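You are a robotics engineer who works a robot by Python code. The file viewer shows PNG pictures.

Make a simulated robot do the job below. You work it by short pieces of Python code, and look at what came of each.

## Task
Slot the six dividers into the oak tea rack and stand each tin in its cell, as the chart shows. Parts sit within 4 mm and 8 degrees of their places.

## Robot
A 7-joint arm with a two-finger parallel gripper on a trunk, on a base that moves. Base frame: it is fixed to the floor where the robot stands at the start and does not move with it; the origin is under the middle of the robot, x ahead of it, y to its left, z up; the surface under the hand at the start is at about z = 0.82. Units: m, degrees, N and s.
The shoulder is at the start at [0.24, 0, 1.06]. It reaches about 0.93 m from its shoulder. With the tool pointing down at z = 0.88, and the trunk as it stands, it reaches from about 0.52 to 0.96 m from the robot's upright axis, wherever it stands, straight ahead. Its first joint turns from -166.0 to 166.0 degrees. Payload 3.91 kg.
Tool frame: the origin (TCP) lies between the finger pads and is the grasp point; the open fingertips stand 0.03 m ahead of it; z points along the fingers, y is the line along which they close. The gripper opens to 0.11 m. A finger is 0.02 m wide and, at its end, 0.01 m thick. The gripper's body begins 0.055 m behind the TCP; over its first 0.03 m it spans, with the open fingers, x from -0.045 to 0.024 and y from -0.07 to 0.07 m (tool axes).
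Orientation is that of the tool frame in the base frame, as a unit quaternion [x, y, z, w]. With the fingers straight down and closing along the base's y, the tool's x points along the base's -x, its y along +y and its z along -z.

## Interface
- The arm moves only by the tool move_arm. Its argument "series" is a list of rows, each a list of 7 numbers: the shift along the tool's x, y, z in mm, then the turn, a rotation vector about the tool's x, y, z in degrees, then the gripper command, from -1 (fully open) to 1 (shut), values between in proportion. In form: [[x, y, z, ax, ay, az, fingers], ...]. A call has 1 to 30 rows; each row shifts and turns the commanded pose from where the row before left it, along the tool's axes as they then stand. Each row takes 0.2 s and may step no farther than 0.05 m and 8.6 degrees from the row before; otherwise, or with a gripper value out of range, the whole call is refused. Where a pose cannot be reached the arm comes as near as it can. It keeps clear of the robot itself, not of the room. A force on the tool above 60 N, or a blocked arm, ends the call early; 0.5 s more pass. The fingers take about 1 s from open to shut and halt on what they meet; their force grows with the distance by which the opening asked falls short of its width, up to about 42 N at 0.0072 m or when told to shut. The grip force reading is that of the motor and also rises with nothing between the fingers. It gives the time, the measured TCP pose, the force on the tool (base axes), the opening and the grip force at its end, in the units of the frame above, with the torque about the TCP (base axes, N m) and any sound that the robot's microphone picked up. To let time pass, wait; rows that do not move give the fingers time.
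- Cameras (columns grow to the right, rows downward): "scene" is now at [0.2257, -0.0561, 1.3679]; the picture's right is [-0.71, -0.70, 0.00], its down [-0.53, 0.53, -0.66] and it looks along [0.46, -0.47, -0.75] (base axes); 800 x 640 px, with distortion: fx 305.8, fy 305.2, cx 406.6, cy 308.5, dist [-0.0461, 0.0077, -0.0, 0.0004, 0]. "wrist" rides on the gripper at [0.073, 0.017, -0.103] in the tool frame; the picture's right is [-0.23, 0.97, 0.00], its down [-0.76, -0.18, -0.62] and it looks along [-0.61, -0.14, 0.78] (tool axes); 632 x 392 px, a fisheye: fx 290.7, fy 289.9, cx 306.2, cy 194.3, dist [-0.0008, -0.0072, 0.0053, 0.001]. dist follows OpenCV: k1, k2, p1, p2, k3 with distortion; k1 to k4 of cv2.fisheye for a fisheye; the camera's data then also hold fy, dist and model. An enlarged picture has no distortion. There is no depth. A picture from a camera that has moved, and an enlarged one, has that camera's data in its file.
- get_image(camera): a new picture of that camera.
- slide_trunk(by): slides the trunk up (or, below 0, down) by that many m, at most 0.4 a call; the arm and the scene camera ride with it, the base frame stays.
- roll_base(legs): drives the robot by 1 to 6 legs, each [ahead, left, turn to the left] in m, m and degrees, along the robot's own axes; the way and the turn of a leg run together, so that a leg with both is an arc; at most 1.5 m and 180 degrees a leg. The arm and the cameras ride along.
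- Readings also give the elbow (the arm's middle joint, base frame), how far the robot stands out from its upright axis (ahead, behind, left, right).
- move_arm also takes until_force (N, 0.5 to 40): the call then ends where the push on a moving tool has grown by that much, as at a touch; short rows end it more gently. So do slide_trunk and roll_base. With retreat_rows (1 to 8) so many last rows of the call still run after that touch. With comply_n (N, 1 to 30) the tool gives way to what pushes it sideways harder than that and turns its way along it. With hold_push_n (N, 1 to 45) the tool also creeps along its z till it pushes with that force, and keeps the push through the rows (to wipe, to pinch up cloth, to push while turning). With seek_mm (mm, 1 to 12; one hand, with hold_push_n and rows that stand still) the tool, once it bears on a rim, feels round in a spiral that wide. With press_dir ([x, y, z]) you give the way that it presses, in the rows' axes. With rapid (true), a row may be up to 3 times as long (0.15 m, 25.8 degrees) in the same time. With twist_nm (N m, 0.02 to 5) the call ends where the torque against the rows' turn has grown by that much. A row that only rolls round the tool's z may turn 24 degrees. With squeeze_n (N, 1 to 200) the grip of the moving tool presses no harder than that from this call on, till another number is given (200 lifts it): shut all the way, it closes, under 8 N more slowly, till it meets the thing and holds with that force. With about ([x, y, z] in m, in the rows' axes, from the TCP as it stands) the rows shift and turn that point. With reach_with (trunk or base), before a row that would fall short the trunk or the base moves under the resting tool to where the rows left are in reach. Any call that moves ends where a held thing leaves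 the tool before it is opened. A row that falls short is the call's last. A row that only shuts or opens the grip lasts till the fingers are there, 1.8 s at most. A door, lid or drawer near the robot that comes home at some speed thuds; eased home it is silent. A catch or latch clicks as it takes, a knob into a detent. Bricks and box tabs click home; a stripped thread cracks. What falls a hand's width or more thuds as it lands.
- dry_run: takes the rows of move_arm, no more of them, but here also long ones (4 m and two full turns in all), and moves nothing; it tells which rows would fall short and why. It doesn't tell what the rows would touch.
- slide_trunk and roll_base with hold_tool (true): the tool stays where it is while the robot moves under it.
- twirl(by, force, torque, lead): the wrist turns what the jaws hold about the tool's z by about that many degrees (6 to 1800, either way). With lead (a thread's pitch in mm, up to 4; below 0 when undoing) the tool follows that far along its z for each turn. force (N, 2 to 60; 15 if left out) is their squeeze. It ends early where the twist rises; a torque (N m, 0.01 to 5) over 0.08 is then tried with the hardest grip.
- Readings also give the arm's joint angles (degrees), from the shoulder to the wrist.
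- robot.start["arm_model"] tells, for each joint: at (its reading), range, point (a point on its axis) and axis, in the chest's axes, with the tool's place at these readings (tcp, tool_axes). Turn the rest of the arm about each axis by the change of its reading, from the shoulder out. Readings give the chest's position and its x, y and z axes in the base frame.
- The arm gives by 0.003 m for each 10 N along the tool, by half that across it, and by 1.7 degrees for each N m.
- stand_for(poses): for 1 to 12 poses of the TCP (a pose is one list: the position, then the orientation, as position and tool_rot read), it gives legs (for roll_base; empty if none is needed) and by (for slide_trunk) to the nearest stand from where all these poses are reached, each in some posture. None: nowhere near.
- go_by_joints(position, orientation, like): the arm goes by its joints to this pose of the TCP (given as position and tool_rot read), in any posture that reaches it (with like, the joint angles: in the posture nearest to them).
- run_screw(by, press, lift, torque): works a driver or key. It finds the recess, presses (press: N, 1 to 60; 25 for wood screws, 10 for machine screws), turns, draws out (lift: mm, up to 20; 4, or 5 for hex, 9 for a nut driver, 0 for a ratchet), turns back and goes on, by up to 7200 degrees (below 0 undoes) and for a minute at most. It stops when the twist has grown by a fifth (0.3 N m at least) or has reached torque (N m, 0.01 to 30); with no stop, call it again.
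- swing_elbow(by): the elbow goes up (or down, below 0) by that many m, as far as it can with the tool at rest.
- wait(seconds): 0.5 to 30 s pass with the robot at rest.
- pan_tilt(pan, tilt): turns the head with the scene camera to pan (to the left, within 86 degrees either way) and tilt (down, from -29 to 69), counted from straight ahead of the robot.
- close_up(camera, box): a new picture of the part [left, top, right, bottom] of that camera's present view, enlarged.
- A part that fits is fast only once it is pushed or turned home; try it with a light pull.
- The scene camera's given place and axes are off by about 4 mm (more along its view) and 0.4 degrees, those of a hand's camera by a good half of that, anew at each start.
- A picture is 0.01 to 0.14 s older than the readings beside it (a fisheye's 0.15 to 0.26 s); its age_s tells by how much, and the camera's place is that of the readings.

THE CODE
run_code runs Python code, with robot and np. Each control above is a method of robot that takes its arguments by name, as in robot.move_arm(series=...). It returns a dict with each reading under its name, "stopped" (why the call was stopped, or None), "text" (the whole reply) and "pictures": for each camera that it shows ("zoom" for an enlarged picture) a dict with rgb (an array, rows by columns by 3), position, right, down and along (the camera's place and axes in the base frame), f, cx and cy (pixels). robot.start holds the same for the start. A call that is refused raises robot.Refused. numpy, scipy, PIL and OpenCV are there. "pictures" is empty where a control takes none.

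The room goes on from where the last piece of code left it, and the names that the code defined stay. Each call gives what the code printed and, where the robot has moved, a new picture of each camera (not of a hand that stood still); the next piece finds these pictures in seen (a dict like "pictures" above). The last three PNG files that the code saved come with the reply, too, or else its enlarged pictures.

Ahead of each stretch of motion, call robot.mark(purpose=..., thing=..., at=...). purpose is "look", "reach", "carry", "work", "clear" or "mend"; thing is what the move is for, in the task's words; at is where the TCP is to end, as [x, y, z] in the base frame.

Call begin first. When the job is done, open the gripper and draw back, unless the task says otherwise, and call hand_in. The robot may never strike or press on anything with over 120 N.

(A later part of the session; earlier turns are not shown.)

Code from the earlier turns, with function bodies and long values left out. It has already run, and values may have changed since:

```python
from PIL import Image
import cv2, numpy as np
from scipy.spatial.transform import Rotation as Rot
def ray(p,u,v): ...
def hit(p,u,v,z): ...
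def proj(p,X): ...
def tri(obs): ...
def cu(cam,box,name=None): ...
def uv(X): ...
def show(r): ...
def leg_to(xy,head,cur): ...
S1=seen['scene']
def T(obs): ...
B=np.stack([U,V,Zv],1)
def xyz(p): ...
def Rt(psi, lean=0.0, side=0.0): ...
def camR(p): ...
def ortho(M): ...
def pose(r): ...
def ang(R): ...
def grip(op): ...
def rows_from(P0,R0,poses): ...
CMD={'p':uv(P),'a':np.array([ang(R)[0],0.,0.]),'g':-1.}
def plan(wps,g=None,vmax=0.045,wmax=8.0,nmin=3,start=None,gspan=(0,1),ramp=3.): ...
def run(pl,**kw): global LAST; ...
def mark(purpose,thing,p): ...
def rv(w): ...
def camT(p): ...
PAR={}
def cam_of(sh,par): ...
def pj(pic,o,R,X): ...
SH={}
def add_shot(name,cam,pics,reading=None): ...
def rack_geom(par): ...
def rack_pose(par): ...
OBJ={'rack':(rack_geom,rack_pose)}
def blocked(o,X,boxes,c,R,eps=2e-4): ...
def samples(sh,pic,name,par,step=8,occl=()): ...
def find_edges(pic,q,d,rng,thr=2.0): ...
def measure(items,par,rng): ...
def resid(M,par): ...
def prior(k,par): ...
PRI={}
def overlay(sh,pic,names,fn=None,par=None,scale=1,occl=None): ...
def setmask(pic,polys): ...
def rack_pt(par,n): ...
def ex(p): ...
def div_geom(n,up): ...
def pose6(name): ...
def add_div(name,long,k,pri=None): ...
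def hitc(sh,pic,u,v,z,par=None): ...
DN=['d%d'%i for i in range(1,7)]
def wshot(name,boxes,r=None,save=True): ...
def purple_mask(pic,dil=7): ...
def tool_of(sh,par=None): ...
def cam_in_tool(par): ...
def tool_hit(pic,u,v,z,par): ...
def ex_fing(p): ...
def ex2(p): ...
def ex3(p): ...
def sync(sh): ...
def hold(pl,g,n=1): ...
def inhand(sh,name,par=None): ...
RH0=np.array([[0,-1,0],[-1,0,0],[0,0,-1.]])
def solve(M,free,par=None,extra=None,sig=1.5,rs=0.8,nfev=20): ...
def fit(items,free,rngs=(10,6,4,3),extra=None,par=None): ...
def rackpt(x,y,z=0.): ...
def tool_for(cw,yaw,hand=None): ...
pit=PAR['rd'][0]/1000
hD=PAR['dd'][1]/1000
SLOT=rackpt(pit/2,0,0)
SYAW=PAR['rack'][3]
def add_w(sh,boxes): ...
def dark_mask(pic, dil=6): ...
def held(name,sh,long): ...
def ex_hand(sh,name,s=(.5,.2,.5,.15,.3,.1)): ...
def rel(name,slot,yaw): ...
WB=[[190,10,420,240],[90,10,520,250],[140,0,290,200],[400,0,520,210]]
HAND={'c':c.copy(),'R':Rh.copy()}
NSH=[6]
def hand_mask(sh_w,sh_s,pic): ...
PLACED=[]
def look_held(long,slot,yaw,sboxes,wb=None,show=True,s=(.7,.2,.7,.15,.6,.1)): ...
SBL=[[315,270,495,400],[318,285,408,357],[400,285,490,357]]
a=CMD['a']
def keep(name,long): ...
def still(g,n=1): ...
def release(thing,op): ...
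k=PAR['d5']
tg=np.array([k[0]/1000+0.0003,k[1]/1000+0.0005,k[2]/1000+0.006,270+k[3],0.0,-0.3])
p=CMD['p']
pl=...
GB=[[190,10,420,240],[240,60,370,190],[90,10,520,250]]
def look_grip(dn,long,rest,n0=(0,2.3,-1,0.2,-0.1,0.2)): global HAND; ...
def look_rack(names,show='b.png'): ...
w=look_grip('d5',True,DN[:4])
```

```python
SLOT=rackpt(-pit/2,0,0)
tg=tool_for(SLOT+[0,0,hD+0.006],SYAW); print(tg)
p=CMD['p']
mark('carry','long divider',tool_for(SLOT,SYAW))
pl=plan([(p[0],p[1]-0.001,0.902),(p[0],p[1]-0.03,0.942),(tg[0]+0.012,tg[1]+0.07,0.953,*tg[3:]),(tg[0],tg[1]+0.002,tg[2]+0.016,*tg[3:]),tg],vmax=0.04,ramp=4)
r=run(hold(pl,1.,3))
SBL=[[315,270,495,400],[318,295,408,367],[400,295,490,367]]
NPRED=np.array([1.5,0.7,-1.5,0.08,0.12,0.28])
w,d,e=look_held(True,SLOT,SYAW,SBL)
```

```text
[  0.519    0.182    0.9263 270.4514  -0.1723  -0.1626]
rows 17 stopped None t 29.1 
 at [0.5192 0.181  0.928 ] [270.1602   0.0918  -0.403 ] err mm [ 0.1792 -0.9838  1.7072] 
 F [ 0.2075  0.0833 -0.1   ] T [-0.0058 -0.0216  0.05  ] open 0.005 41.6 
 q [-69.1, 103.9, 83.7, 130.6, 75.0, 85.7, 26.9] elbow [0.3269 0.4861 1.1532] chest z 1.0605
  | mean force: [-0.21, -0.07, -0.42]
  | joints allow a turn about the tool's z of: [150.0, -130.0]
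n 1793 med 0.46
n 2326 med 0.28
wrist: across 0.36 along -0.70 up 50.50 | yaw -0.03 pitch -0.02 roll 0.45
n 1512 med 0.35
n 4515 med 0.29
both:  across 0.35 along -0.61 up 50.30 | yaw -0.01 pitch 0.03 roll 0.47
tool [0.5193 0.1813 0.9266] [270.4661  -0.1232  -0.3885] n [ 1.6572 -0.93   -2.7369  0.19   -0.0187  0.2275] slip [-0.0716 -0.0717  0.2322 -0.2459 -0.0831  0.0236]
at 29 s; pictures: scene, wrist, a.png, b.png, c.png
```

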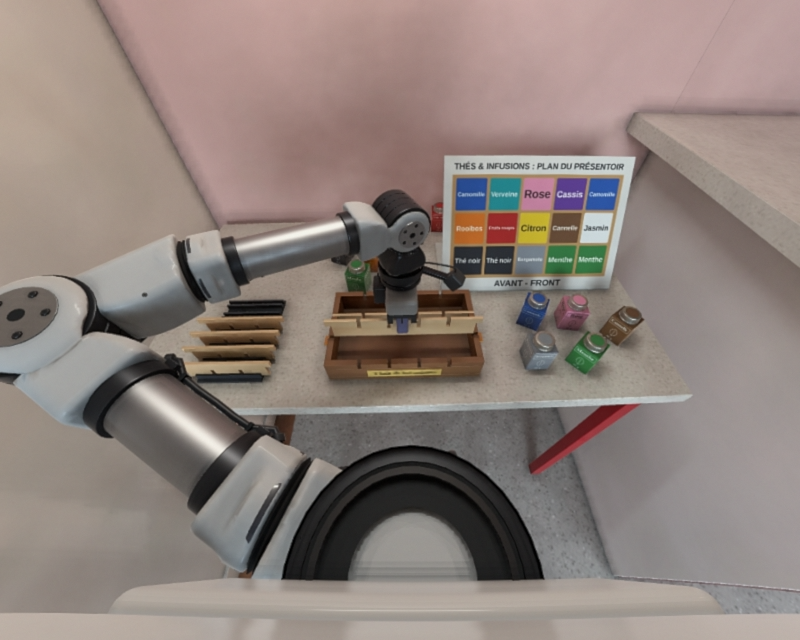

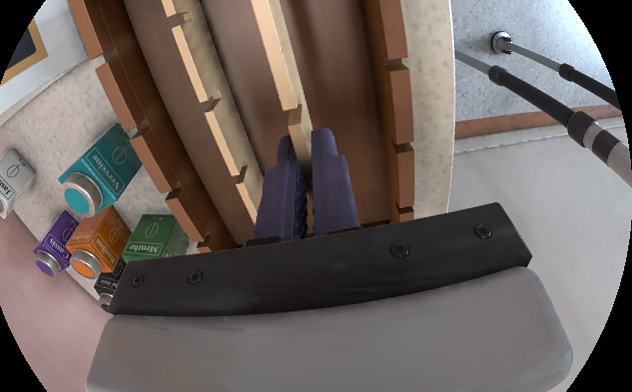

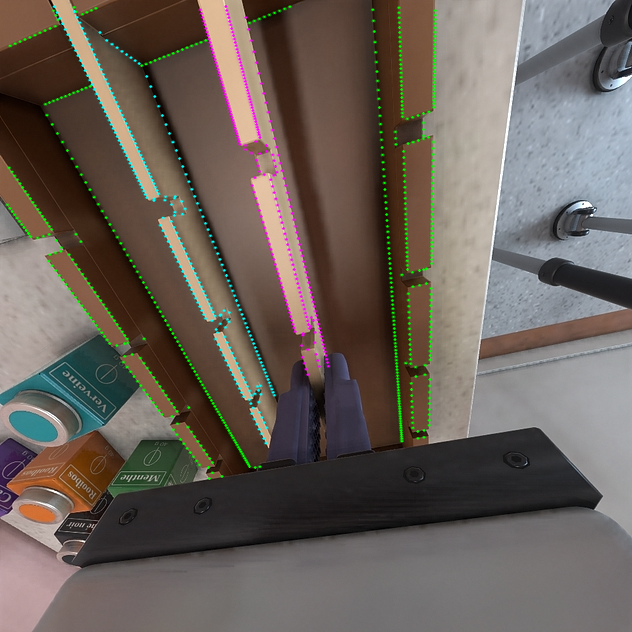

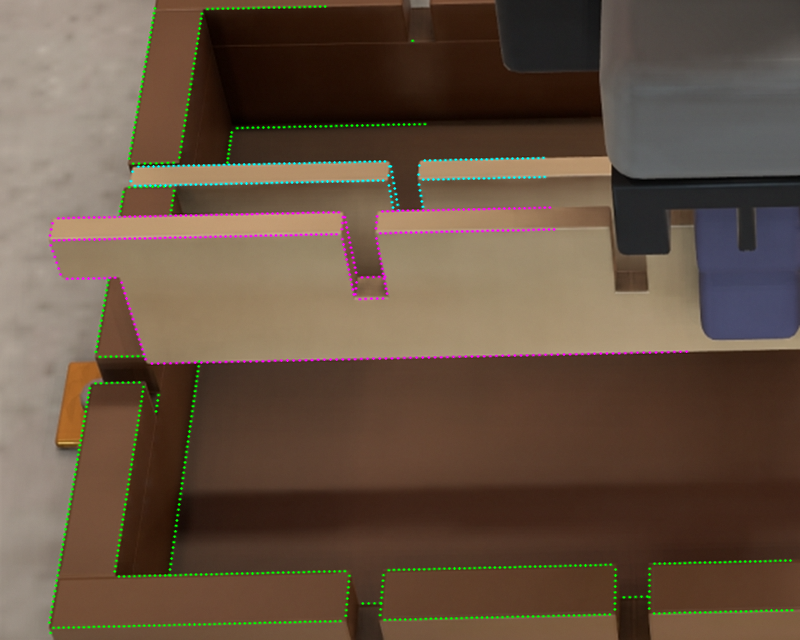

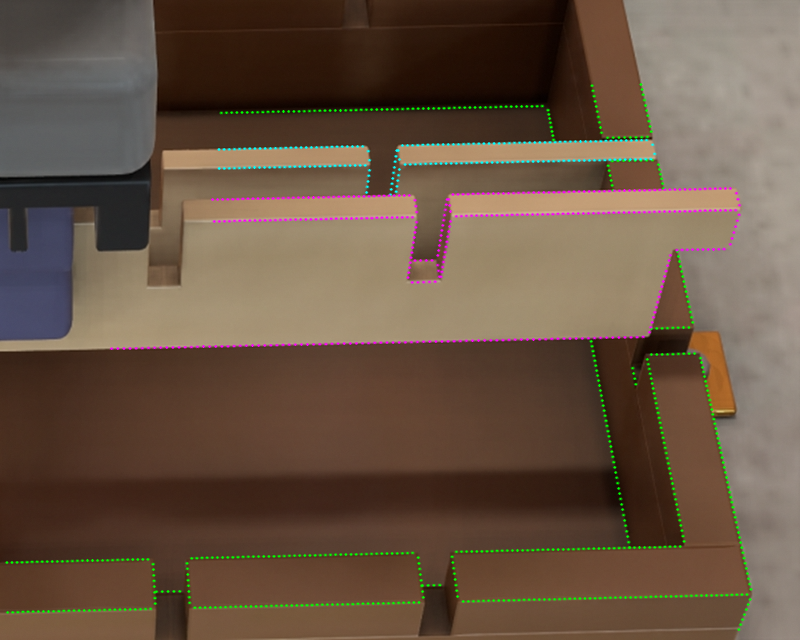

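```python
def insert(w,slot,yaw,thing,bias=(0,0),uf=12,depth=-0.0018):
    global HAND
    sync(w); c,Rh=inhand(w,'h'); HAND={'c':c.copy(),'R':Rh.copy()}
    b=np.array([bias[0],bias[1],0])/1000
    t1=tool_for(slot+b+[0,0,hD+0.0025],yaw); t2=tool_for(slot+b+[0,0,depth],yaw)
    mark('carry',thing,t2)
    pl=plan([t1,t2],vmax=0.005,ramp=2.5)
    return run(hold(pl,1.,2),until_force=uf)
r=insert(w,SLOT,SYAW,'long divider',bias=(-0.15,0.3))
w,d,e=look_held(True,SLOT,SYAW,SBL)
```

```text
rows 15 stopped stopped in row 13: the force on the tool changed by as much as was asked; the commanded pose now lies on the row's line, as far along as the tool got t 32.3 
 at [0.5162 0.182  0.8841] [270.0107   0.5911   0.2658] err mm [-2.5386 -0.1934  9.655 ] 
 F [-0.1256  0.9134  0.3   ] T [0.034  0.0233 0.    ] open 0.005 42.7 
 q [-69.1, 101.1, 89.9, 132.4, 81.7, 81.9, 26.0] elbow [0.3293 0.4904 1.1288] chest z 1.0604
  | joints allow a turn about the tool's z of: [140.0, -200.0]
  | stopped in row 13: the force on the tool changed by as much as was asked; the commanded pose now lies on the row's line, as far along as the tool got
n 1547 med 0.38
n 2099 med 0.28
wrist: across -0.77 along 1.29 up 7.09 | yaw -0.13 pitch -2.02 roll 0.23
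n 1393 med 0.37
n 4085 med 0.33
both:  across -0.85 along 1.31 up 6.32 | yaw -0.16 pitch -2.67 roll 0.06
tool [0.518  0.1828 0.8824] [270.3972   0.4817   0.0648] n [ 0.4205 -0.1556 -1.9201  0.0933  0.2772  0.2519] slip [-0.5301 -0.0218 -0.1306 -0.0458  2.1039  0.0778]
at 32 s; pictures: scene, wrist, a.png, b.png, c.png
```

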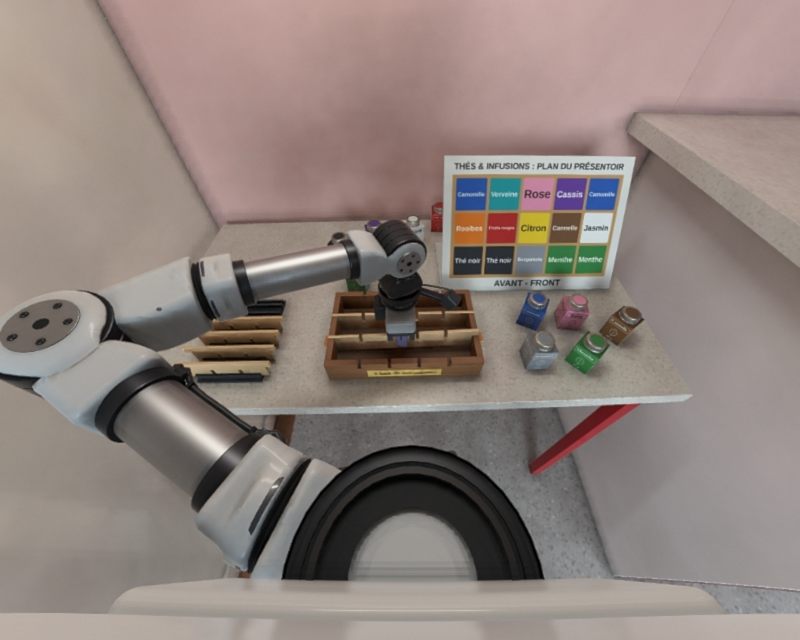

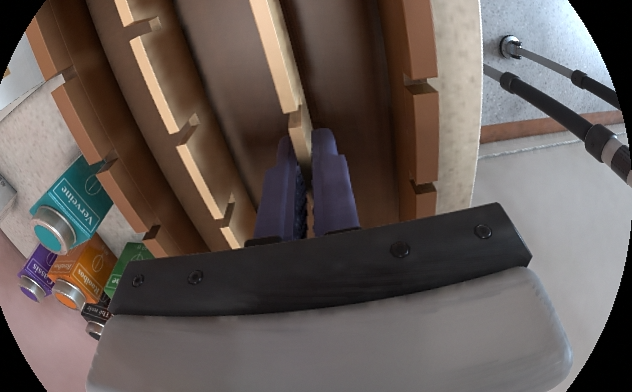

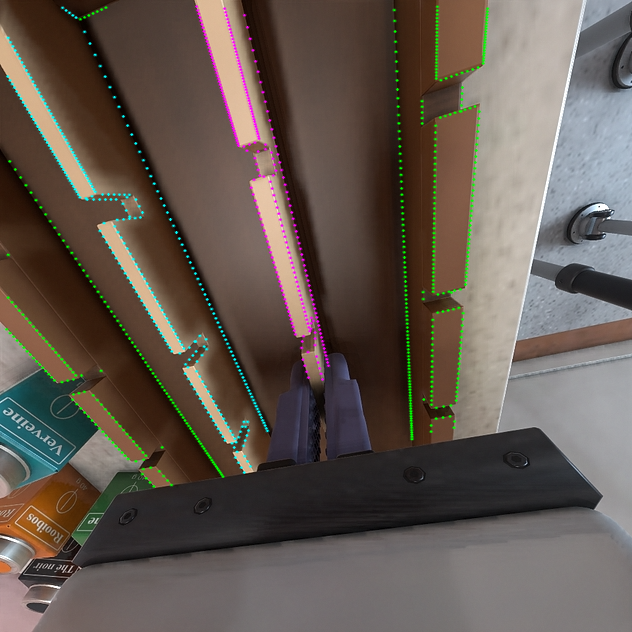

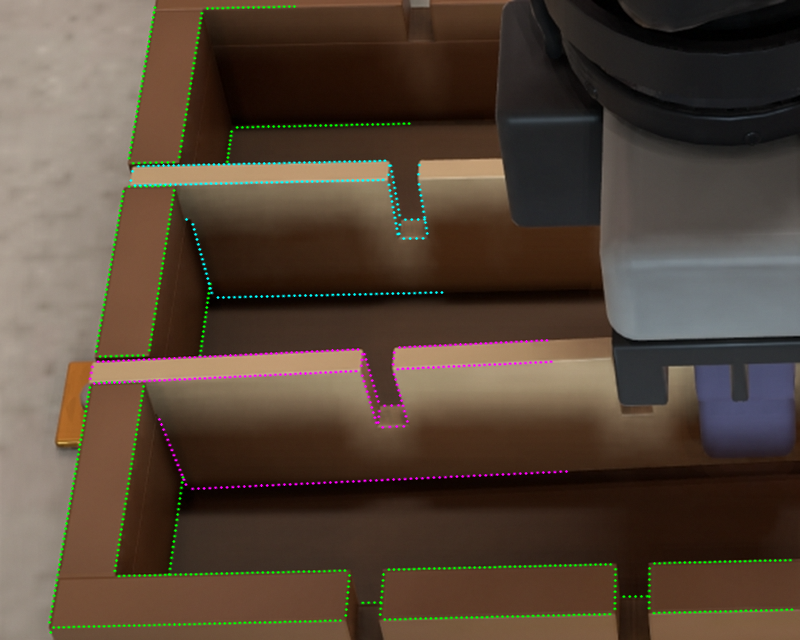

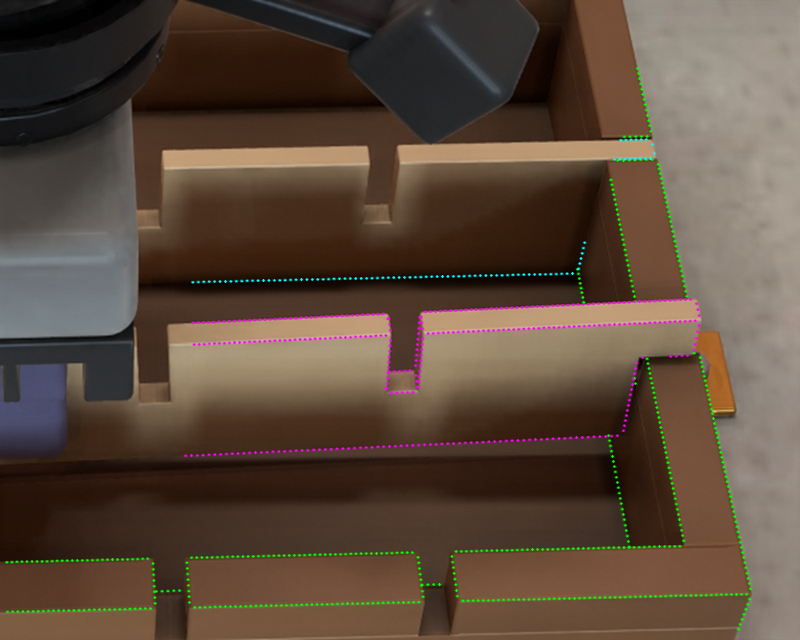

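```python
sync(w); c,Rh=inhand(w,'h'); HAND={'c':c.copy(),'R':Rh.copy()}
t2=tool_for(SLOT+[0.0001,-0.0002,-0.0015],SYAW); p=CMD['p'];a=CMD['a']
t1=np.r_[p+[0.0010,-0.0002,0.0006],a+[0.16,0,0]]
print(t1,t2)
mark('mend','long divider',t2)
pl=[(t1,1.)]*3+plan([t2],start=dict(p=t1[:3],a=t1[3:],g=1.),vmax=0.002,wmax=0.7,ramp=2)
r=run(hold(pl,1.,2),until_force=10)
w,d,e=look_held(True,SLOT,SYAW,SBL,s=(1,.2,1,.15,2,.1))
```

```text
[  0.519    0.1826   0.883  270.5572   0.4817   0.0648] [  0.519    0.181    0.8746 270.5568  -2.1929   0.1307]
rows 11 stopped None t 34.6 
 at [0.5176 0.1806 0.8768] [270.5249  -2.2793   0.1403] err mm [-1.3397 -0.334   2.2224] 
 F [-0.6533  4.9903  5.3   ] T [-0.1944  0.0521  0.02  ] open 0.005 42.2 
 q [-66.7, 102.1, 91.7, 132.2, 83.2, 82.6, 23.6] elbow [0.3404 0.4828 1.1342] chest z 1.0606
  | mean force: [3.73, 3.92, 6.31]
  | joints allow a turn about the tool's z of: [150.0, -200.0]
n 1522 med 0.39
n 2106 med 0.28
wrist: across 0.39 along -0.54 up -0.44 | yaw 0.10 pitch -0.18 roll 0.14
n 1377 med 0.39
n 4052 med 0.33
both:  across 0.28 along -0.56 up -0.61 | yaw 0.16 pitch 0.13 roll -0.00
tool [0.5191 0.1805 0.8755] [270.7318  -2.4396   0.094 ] n [ 1.2608  0.6784 -1.412   0.1018  0.133   0.3206] slip [-0.0698 -0.0178 -0.0116  0.0388  0.1199  0.0115]
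at 35 s; pictures: scene, wrist, a.png, b.png, c.png
```

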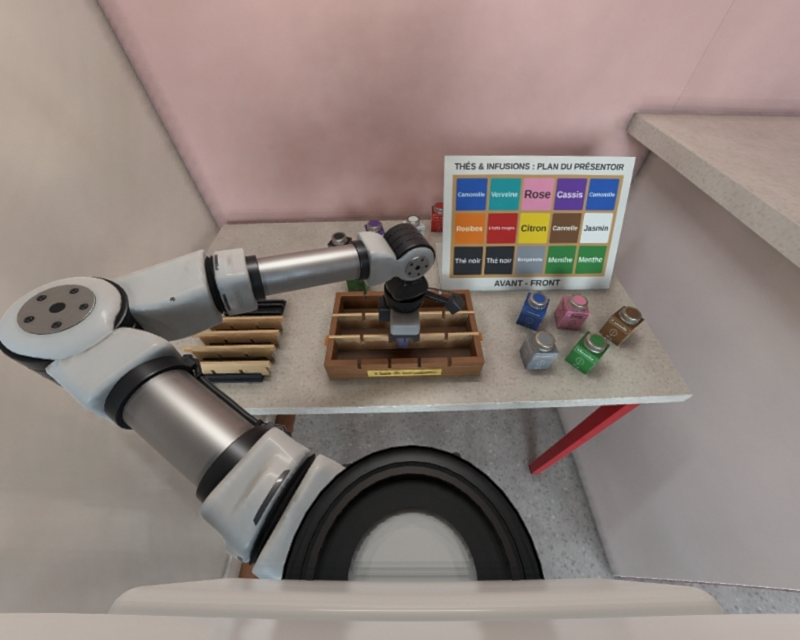

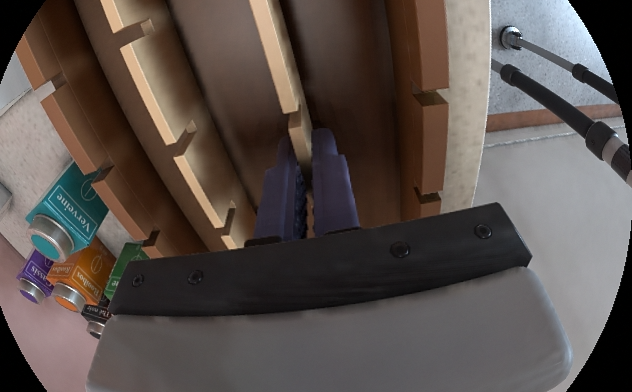

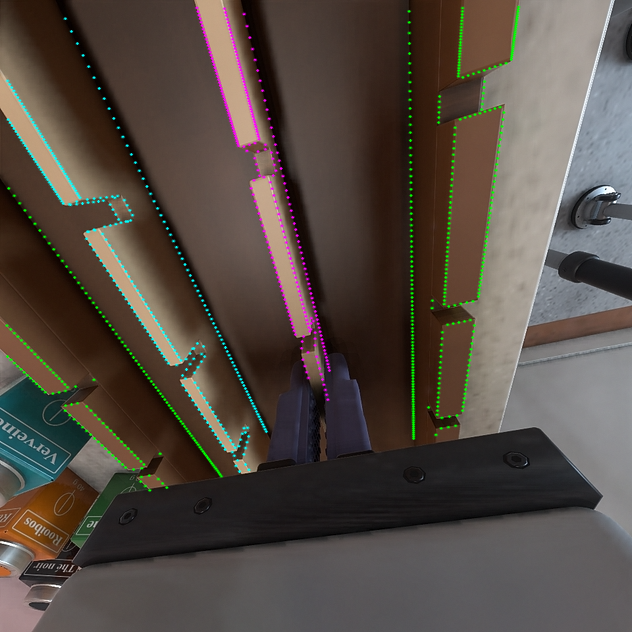

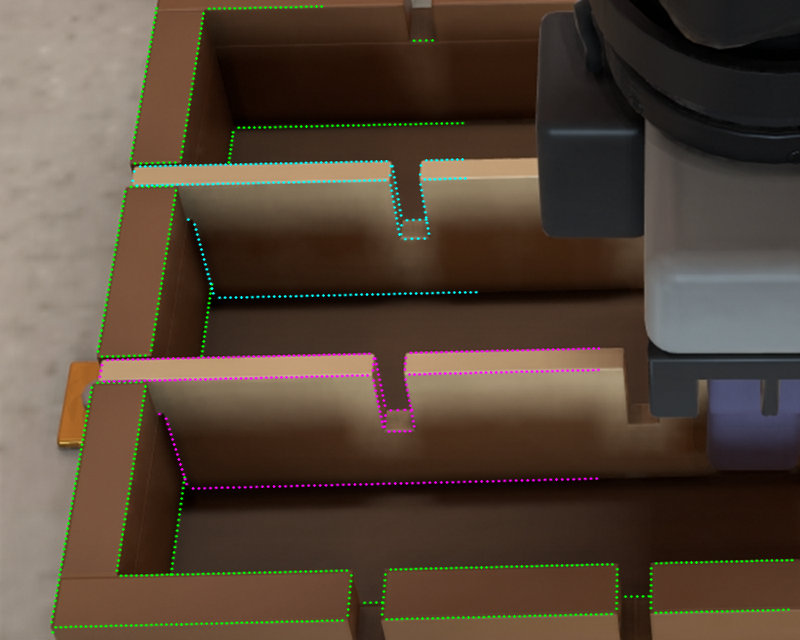

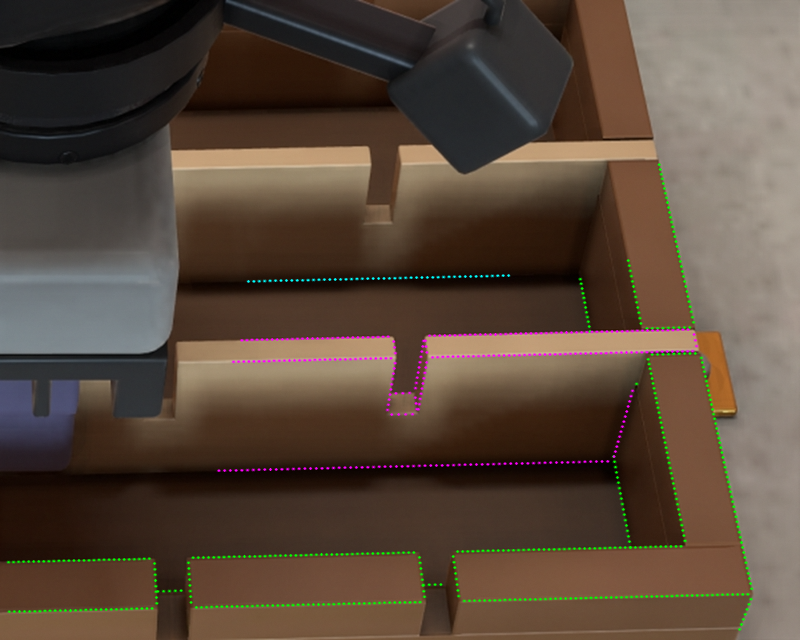

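```python
keep('LF',True)
def fetch_div(dn,off=(0.3,1.2,0.5)):
    release('divider',0.022)
    k=PAR[dn]; tg=np.array([(k[0]+off[0])/1000,(k[1]+off[1])/1000,(k[2]+off[2])/1000+0.005,270+k[3],0.0,-0.1])
    p=CMD['p']; a=CMD['a']; mark('reach','short divider',tg)
    am=a+(tg[3:]-a)*min(1,0.12)
    pl=plan([(p[0],p[1],0.899),(p[0]+0.003,p[1]+0.04,0.93,*am),(tg[0]-0.002,tg[1]-0.04,0.93,*tg[3:]),(tg[0],tg[1],0.902,*tg[3:]),tg],vmax=0.04,ramp=4)
    return run(hold(hold(pl,CMD['g'],2),1.))
r=fetch_div('d4')
w=look_grip('d4',False,DN[:3],n0=(0,1.2,-1,0.2,-0.2,0.15))
look_rack(['LB','LF']); rel('LB',rackpt(pit/2,0,0),SYAW);rel('LF',rackpt(-pit/2,0,0),SYAW);
```

```text
rows 1 stopped None t 36.2 
 at [0.5176 0.1806 0.8768] [270.3788  -2.2372   0.2442] err mm [-1.406  -0.4088  2.2224] 
 F [ 0.6226  0.2498 -0.5   ] T [-0.0158  0.0274  0.    ] open 0.0222 0.1 
 q [-66.8, 102.1, 91.7, 132.3, 83.2, 82.6, 23.6] elbow [0.3393 0.4815 1.1348] chest z 1.0605
  | mean force: [0.34, 0.17, -0.15]
  | joints allow a turn about the tool's z of: [150.0, -200.0]
rows 17 stopped None t 40.1 
 at [0.5728 0.5275 0.8763] [270.1193  -0.4689   0.056 ] err mm [-0.3147 -2.7745  4.5482] 
 F [ 1.1547 -0.3558  1.1   ] T [ 0.0049  0.0357 -0.03  ] open 0.005 41.7 
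 q [-89.0, 95.2, 91.7, 94.7, 85.4, 87.8, 83.1] elbow [0.2096 0.5348 1.0955] chest z 1.0605
  | mean force: [-0.02, -0.1, 0.25]
  | joints allow a turn about the tool's z of: [80.0, -250.0]
n 1145 med 0.26
n 1146 med 0.26
n 1147 med 0.26
tool [0.573 0.53  0.876] [270.422   -0.6488   0.0188] true-cmd [-0.0294 -0.3249  4.2438] [ 0.0933 -0.6488  0.1188] n [ 1.614   1.0929 -1.1877  0.2589  0.0781  0.0591]
part [573.296  528.9682 866.4754   0.2571  -0.0052   0.2012] was [572.7789 529.0813 866.2518   0.3287  -0.0079   0.1187]
in hand [ 1.0978 -0.2361  9.5084] [-0.2191  0.6537  0.166 ]
n 1785 med 0.4
n 3350 med 0.3
across -0.05 along -0.51 up -0.30 | yaw 0.04 pitch 0.05 roll 0.36
across 0.39 along -0.51 up -0.33 | yaw 0.15 pitch 0.10 roll 0.15
at 40 s; pictures: scene, wrist, a.png, b.png
```

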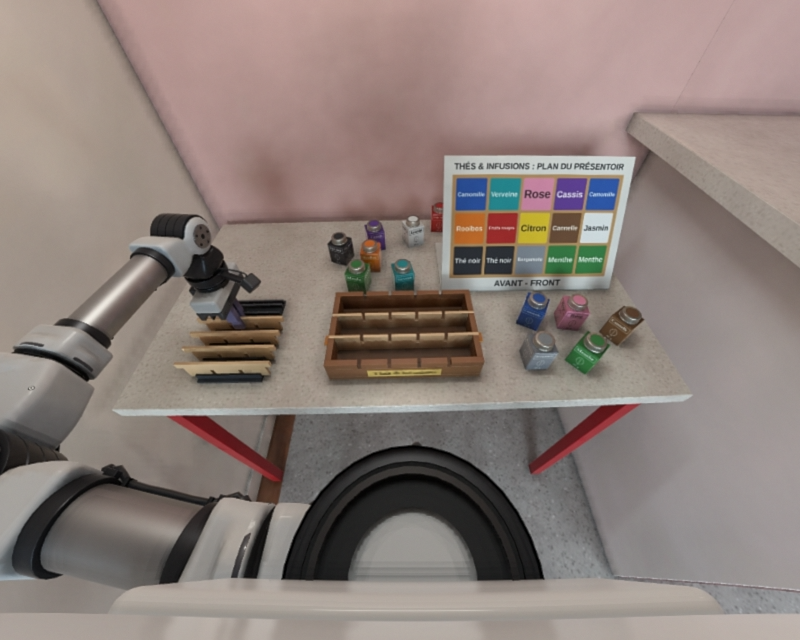

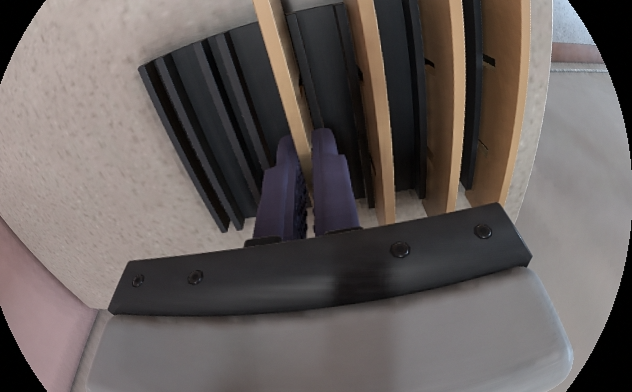

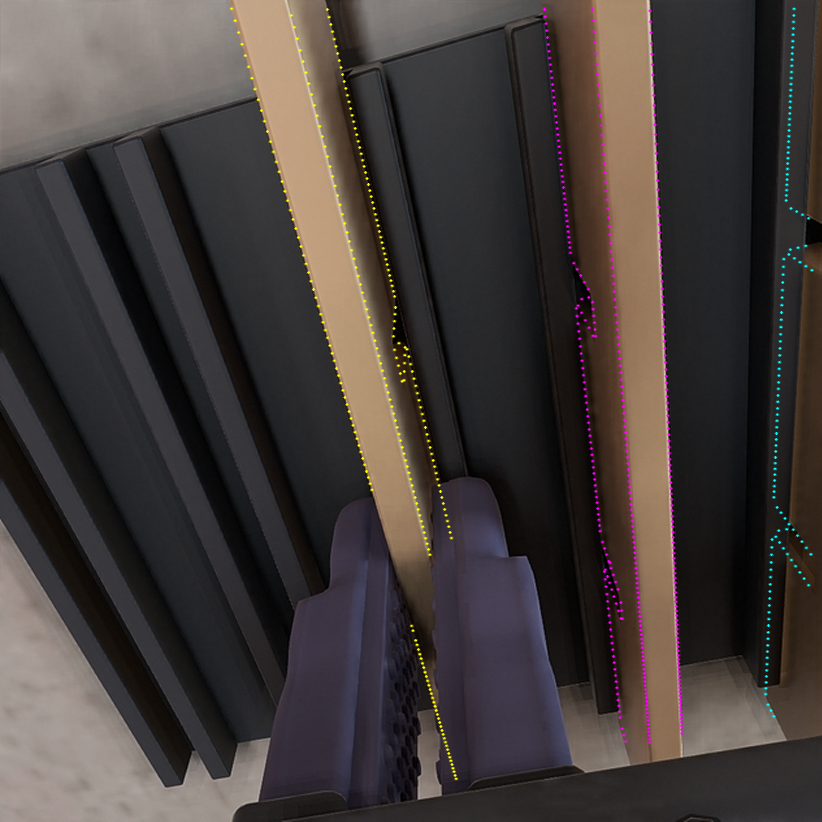

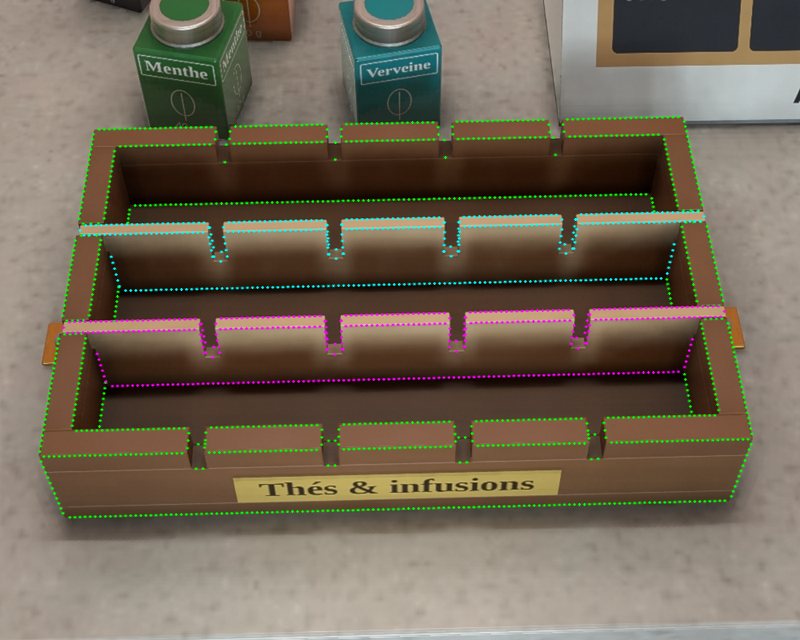

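```python
sync(w); CMD['a'][1]+=0.08
def carry_short(j,hover=0.006):
    global SLOT,YAWS
    SLOT=rackpt(0,j*pit,0); YAWS=SYAW-90
    CMD_a=CMD['a'].copy()
    tg=tool_for(SLOT+[0,-0.0004,hD+hover],YAWS); p=CMD['p']; a=CMD['a']; zt=tg[2]
    mark('carry','short divider',tool_for(SLOT,YAWS))
    am=a+(tg[3:]-a)*0.12
    pl=plan([(p[0],p[1]-0.001,p[2]+0.03),(p[0],p[1]-0.025,zt+0.02,*am),(tg[0]+0.002,tg[1]+0.03,zt+0.032,*(tg[3:]+[4,0,0])),(tg[0],tg[1],zt+0.018,*tg[3:]),tg],vmax=0.04,ramp=4)
    return run(hold(pl,1.,3))
r=carry_short(-1.5)
def sboxes(slot):
    q=proj(seen['scene'],[xyz(slot+[-0.085,0,0.01]),xyz(slot+[0.04,0,0.01])])
    return [[315,270,495,400],[q[0,0]-32,q[0,1]-36,q[0,0]+38,q[0,1]+20],[q[1,0]-35,q[1,1]-30,q[1,0]+35,q[1,1]+26]]
WS=[[190,10,420,240],[90,10,520,250],[230,0,350,130],[330,60,480,210],[130,60,280,230]]
NPRED=np.array([0.,0.,-1.5,0.08,0.12,0.28])
w,d,e=look_held(False,SLOT,YAWS,sboxes(SLOT),WS)
```

```text
rows 20 stopped None t 44.2 
 at [0.5469 0.0994 0.9313] [180.3803  -0.8035   0.3949] err mm [-1.7627  0.8548  1.6869] 
 F [ 0.5731 -0.1073 -0.6   ] T [-0.0323 -0.0515 -0.02  ] open 0.005 41.6 
 q [-53.5, 100.4, 83.0, 124.9, 78.2, 89.2, 106.4] elbow [0.4058 0.4345 1.1275] chest z 1.0605
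  | mean force: [-0.11, 0.08, -0.38]
  | joints allow a turn about the tool's z of: [60.0, -280.0]
n 2424 med 0.31
n 2872 med 0.27
wrist: across -3.14 along -3.27 up 50.96 | yaw 0.15 pitch -0.09 roll -0.17
n 1918 med 0.43
n 5052 med 0.36
both:  across -3.18 along -3.94 up 50.32 | yaw 0.19 pitch 0.38 roll -0.13
tool [0.5453 0.1022 0.9297] [180.6777  -0.9242   0.1986] n [-0.0533  3.218  -1.0159  0.0126 -0.0157  0.2546] slip [ 0.6195 -0.0129  0.0093  0.149  -0.1072 -0.0499]
at 44 s; pictures: scene, wrist, a.png, b.png, c.png
```

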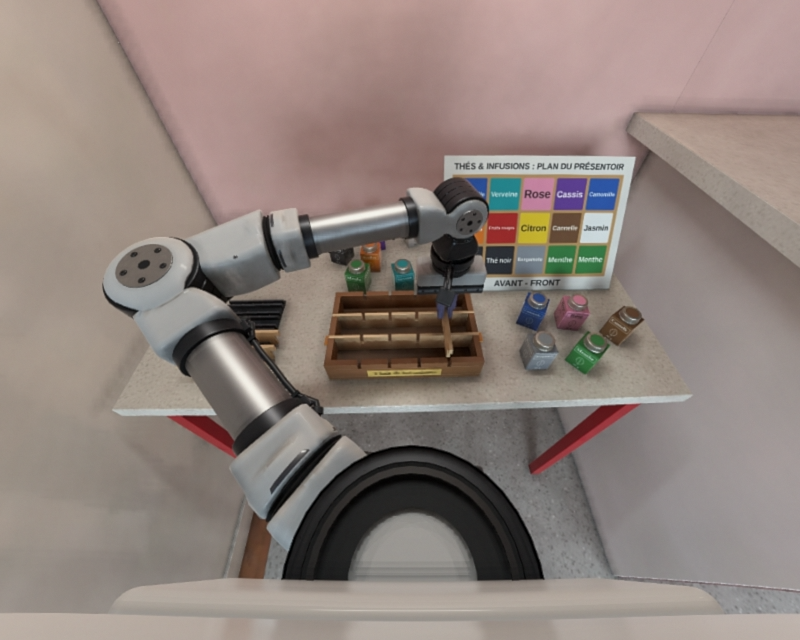

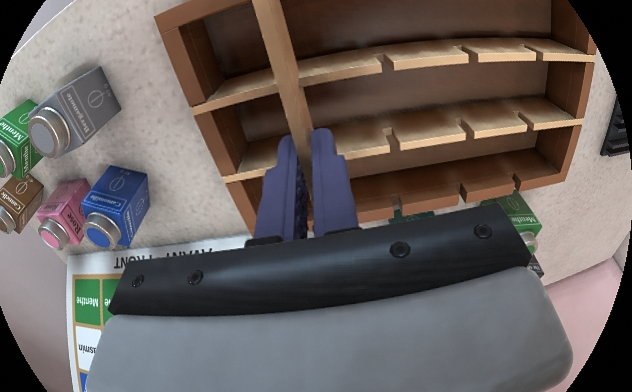

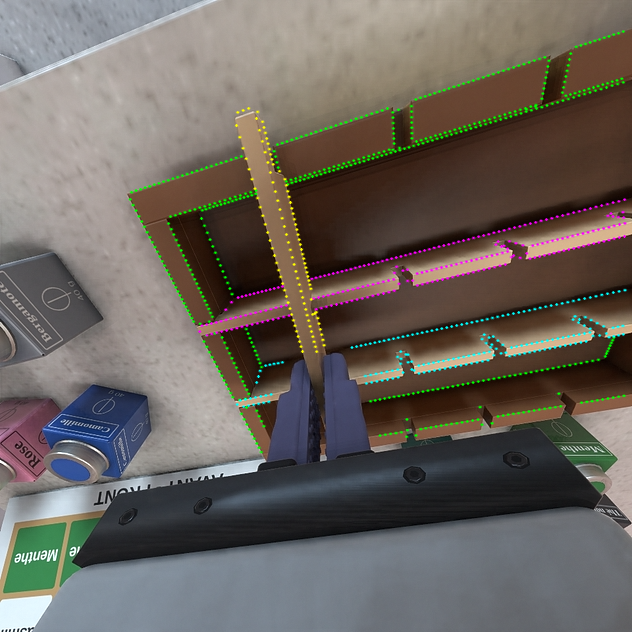

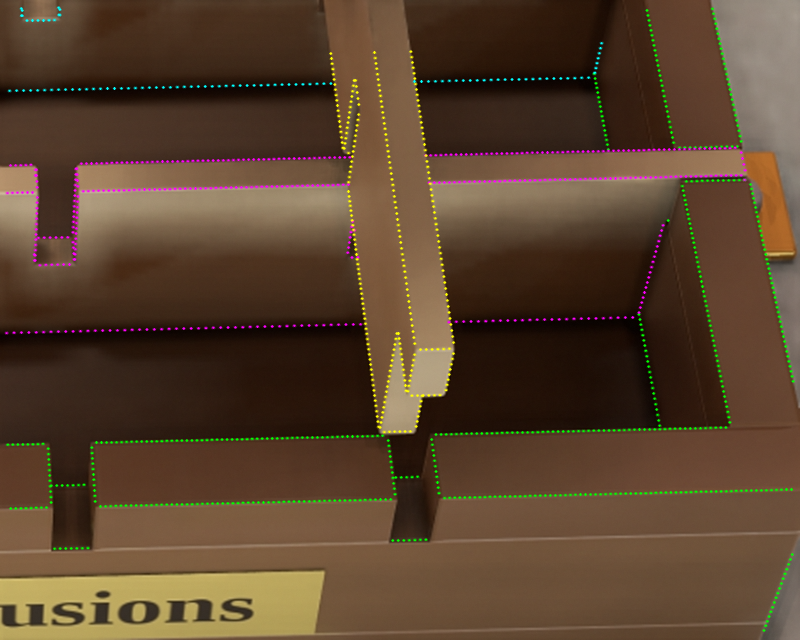

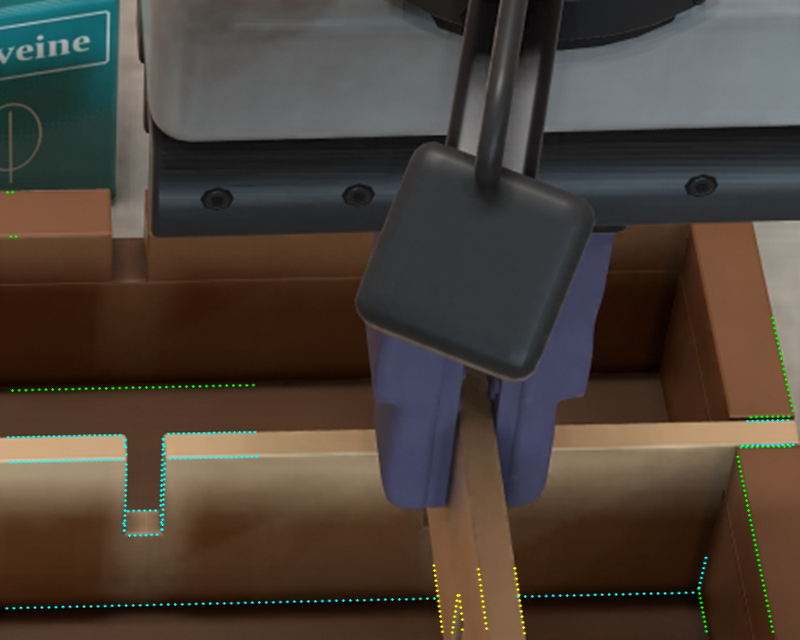

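```python
sc='s'+w[1:]; oc=['rack']+PLACED+['h']; st=oc[:-1]
fit([(w,n,oc) for n in st],['n_'+w],rngs=(4,3)); held('h',w,False); rel('h',SLOT,YAWS)
o,R=tool_of(w); print(o,ang(B@R))
def crop(im,c,half,s):
    x,y=int(c[0]),int(c[1]); return im[max(0,y-half):y+half,max(0,x-half):x+half]
im=overlay(w,SH[w]['pics'][1],oc,scale=4); Image.fromarray(im[4*90:4*330,4*180:4*420]).save('a.png')
overlay(w,SH[w]['pics'][2],oc,'b.png',scale=1.5)
im=overlay(sc,SH[sc]['pics'][1],oc,scale=3); Image.fromarray(im[3*250:3*560,3*280:3*560]).save('c.png')
```

```text
n 2451 med 0.3
across -3.06 along -3.27 up 50.28 | yaw 0.18 pitch 0.25 roll 0.09
[0.5454 0.102  0.9296] [180.7076  -0.9007   0.1264]
at 44 s; pictures: a.png, b.png, c.png
```

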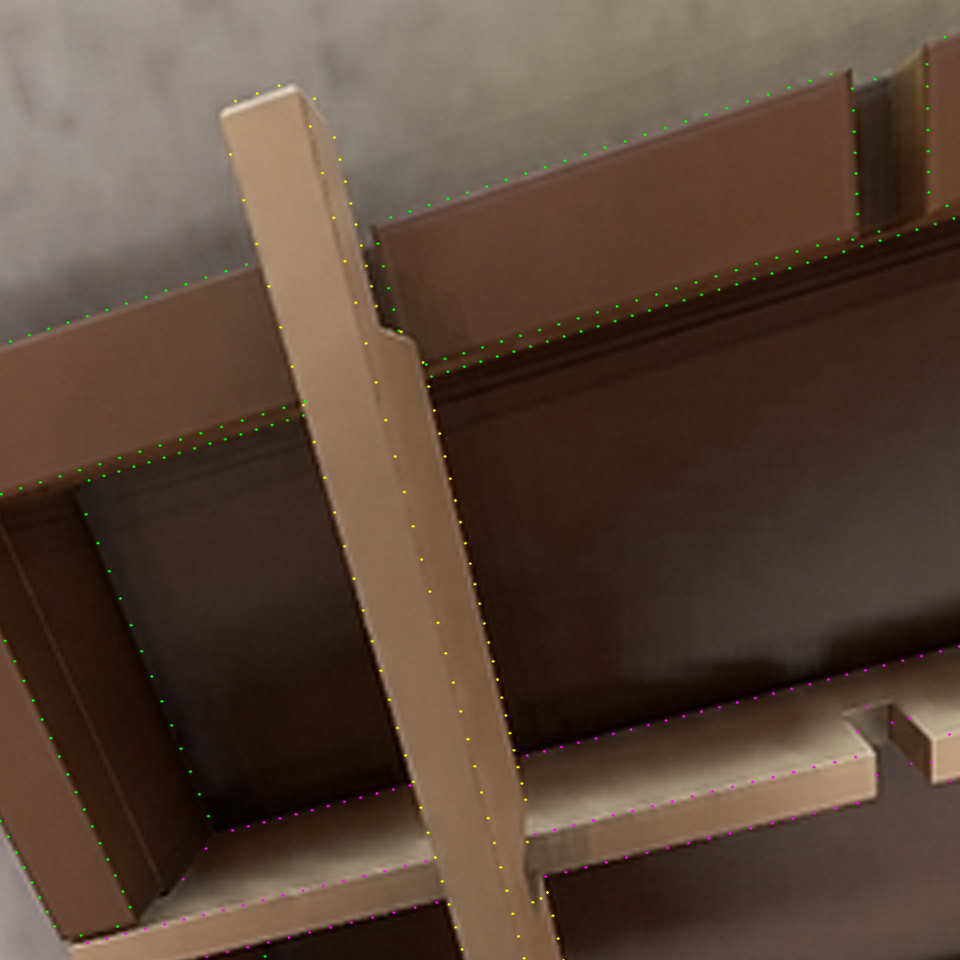

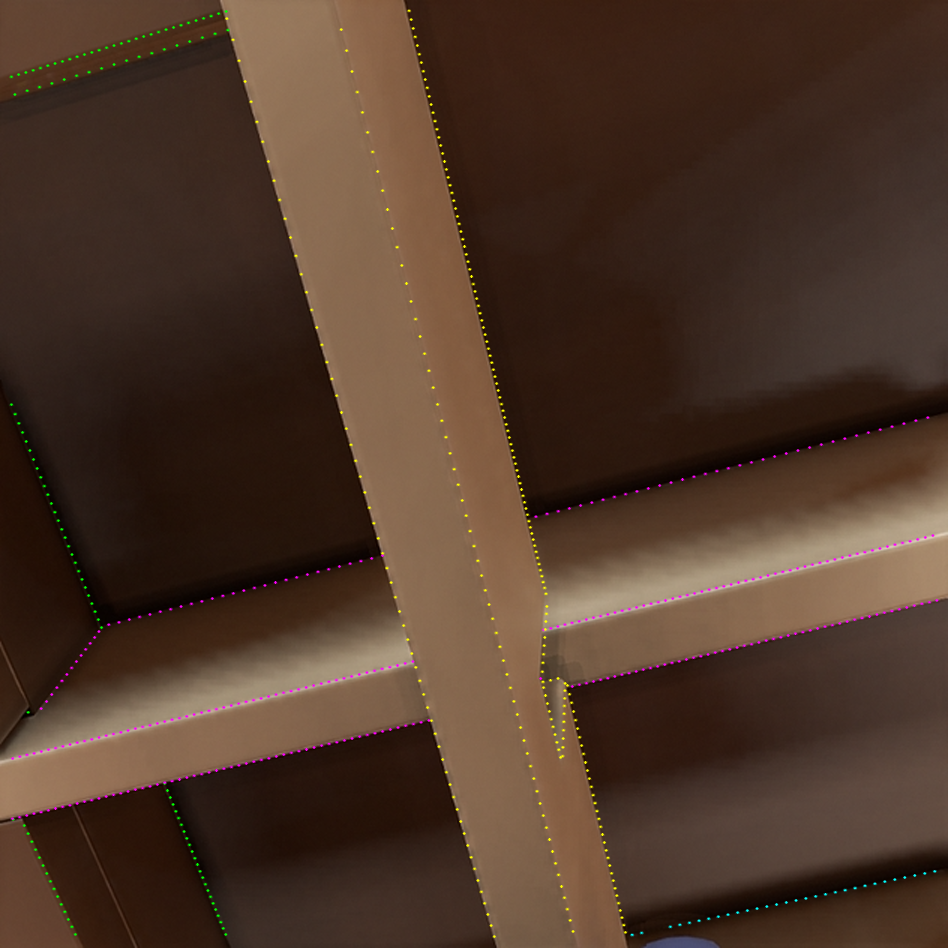

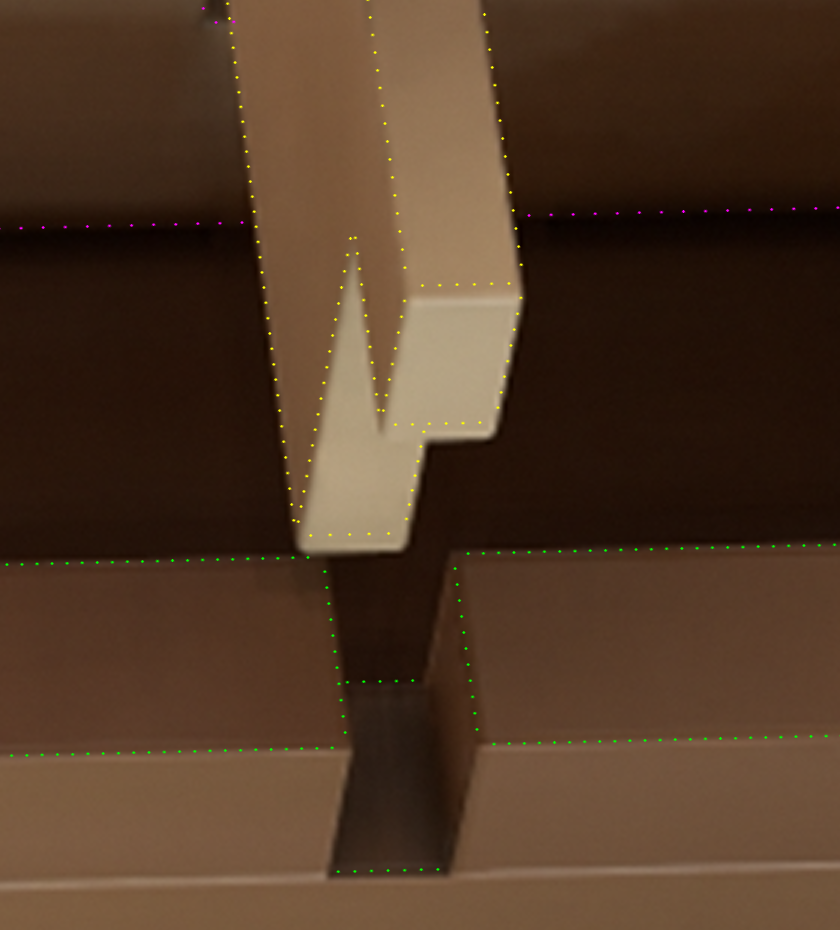

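```python
def look_held(long,slot,yaw,sb,wb=None,show=True,s=(.4,.2,.4,.15,.3,.1),n0=None):
    NSH[0]+=1; w='w%d'%NSH[0]; sc='s%d'%NSH[0]
    add_w(w,wb or WB); PAR['n_'+w][:]=NPRED if n0 is None else n0
    held('h',w,long); st=['rack']+PLACED; oc=st+['h']
    fit([(w,n,oc) for n in st],['n_'+w],rngs=(20,12,6,3))
    held('h',w,long); print('rigid: ',end=''); d,e=rel('h',slot,yaw)
    fit([(w,n,oc) for n in oc],['n_'+w,'h'],rngs=(6,3),extra=ex_hand(w,'h',s)); print('wrist: ',end=''); rel('h',slot,yaw)
    print('slip',ex_hand(w,'h',np.ones(6))(PAR)); held('h',w,long)
    ps=[cu('scene',b) for b in sb]; add_shot(sc,'scene',ps)
    for p in ps: hand_mask(w,sc,p)
    fit([(sc,n,oc) for n in st],['n_'+sc],rngs=(8,4,3))
    par=dict(PAR); fit([(sc,'h',oc)],['h'],rngs=(8,5,3),extra=lambda p:(p['h']-PAR['h'])/np.array([1,1,.15,.15,.05,.15]),par=par)
    print('scene-wrist',par['h']-PAR['h'])
    o,R=tool_of(w); print('tool',o,ang(B@R),'true-cmd',(o-CMD['p'])*1000,ang(B@R)-CMD['a'],'n',PAR['n_'+w])
    if show:
        overlay(w,SH[w]['pics'][2 if not long else 1],oc,'a.png'); overlay(sc,ps[1],oc,'b.png')
    NPRED[:]=PAR['n_'+w]
    return w,d,e
def sboxes(slot):
    q=proj(S1,[xyz(slot+[-0.085,0,0.01])])
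    return [[315,270,495,400],[q[0,0]-32,q[0,1]-36,q[0,0]+38,q[0,1]+20]]
def step(d,e,up,yaw,aim=(0.5,0.),thing='short divider',uf=4,vmax=0.003,fixpitch=True,still=3,purpose='carry',first=0.003):
    """from measured offsets d (across, along, up; mm) and e (yaw,pitch,roll) go to aim at height up (mm)"""
    Rs=rv([0,0,yaw]); lat=Rs@np.array([aim[0]-d[0],aim[1]-d[1],0])/1000; dz=(up-d[2])/1000
    Rn=B@Rs@rv([-e[1] if fixpitch else 0,0,-e[0]])@Rs.T@B.T@Rt(*CMD['a']); a=ang(Rn); a[0]+=360*round((CMD['a'][0]-a[0])/360)
    p=CMD['p']; wps=[np.r_[p+lat+[0,0,dz],a]]
    if -dz>first+0.002: wps=[np.r_[p+lat+[0,0,-first],a]]+wps
    mark(purpose,thing,wps[-1])
    kw={} if uf is None else dict(until_force=uf)
    return run(hold(plan(wps,vmax=vmax,ramp=2),1.,still),**kw)
d,e=rel('h',SLOT,YAWS); NPRED=PAR['n_'+w].copy()
r=step(d,e,hD*1000+2.5,YAWS,uf=None)
w,d,e=look_held(False,SLOT,YAWS,sboxes(SLOT),WS)
```

```text
across -3.06 along -3.27 up 50.28 | yaw 0.18 pitch 0.25 roll 0.09
rows 6 stopped None t 45.5 
 at [0.5495 0.0941 0.9281] [180.3795  -0.6522   0.3368] err mm [-2.4696 -0.9782  1.9923] 
 F [ 0.1821  0.5068 -0.1   ] T [-0.0058 -0.0216  0.01  ] open 0.005 41.6 
 q [-52.6, 100.2, 83.7, 124.1, 78.7, 88.9, 106.3] elbow [0.409  0.4323 1.1272] chest z 1.0605
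  | mean force: [-0.12, 0.01, -0.38]
  | joints allow a turn about the tool's z of: [60.0, -280.0]
n 2415 med 0.32
rigid: across 0.95 along 0.39 up 46.80 | yaw 0.21 pitch 0.25 roll 0.07
n 2844 med 0.28
wrist: across 0.94 along 0.41 up 46.98 | yaw 0.23 pitch 0.13 roll -0.14
slip [-0.012   0.0121 -0.1765  0.2032  0.1166 -0.0186]
n 1660 med 0.41
n 226 med 0.25
scene-wrist [-0.8823  0.1169 -0.013  -0.0637 -0.0025 -0.1768]
tool [0.5491 0.098  0.9261] [180.7462  -0.9009   0.1549] true-cmd [-2.931   2.9813  0.0316] [ 0.3911 -0.4946 -0.0648] n [-0.6558  2.2706 -1.5122 -0.0051 -0.105   0.2114]
at 46 s; pictures: scene, wrist, a.png, b.png
```

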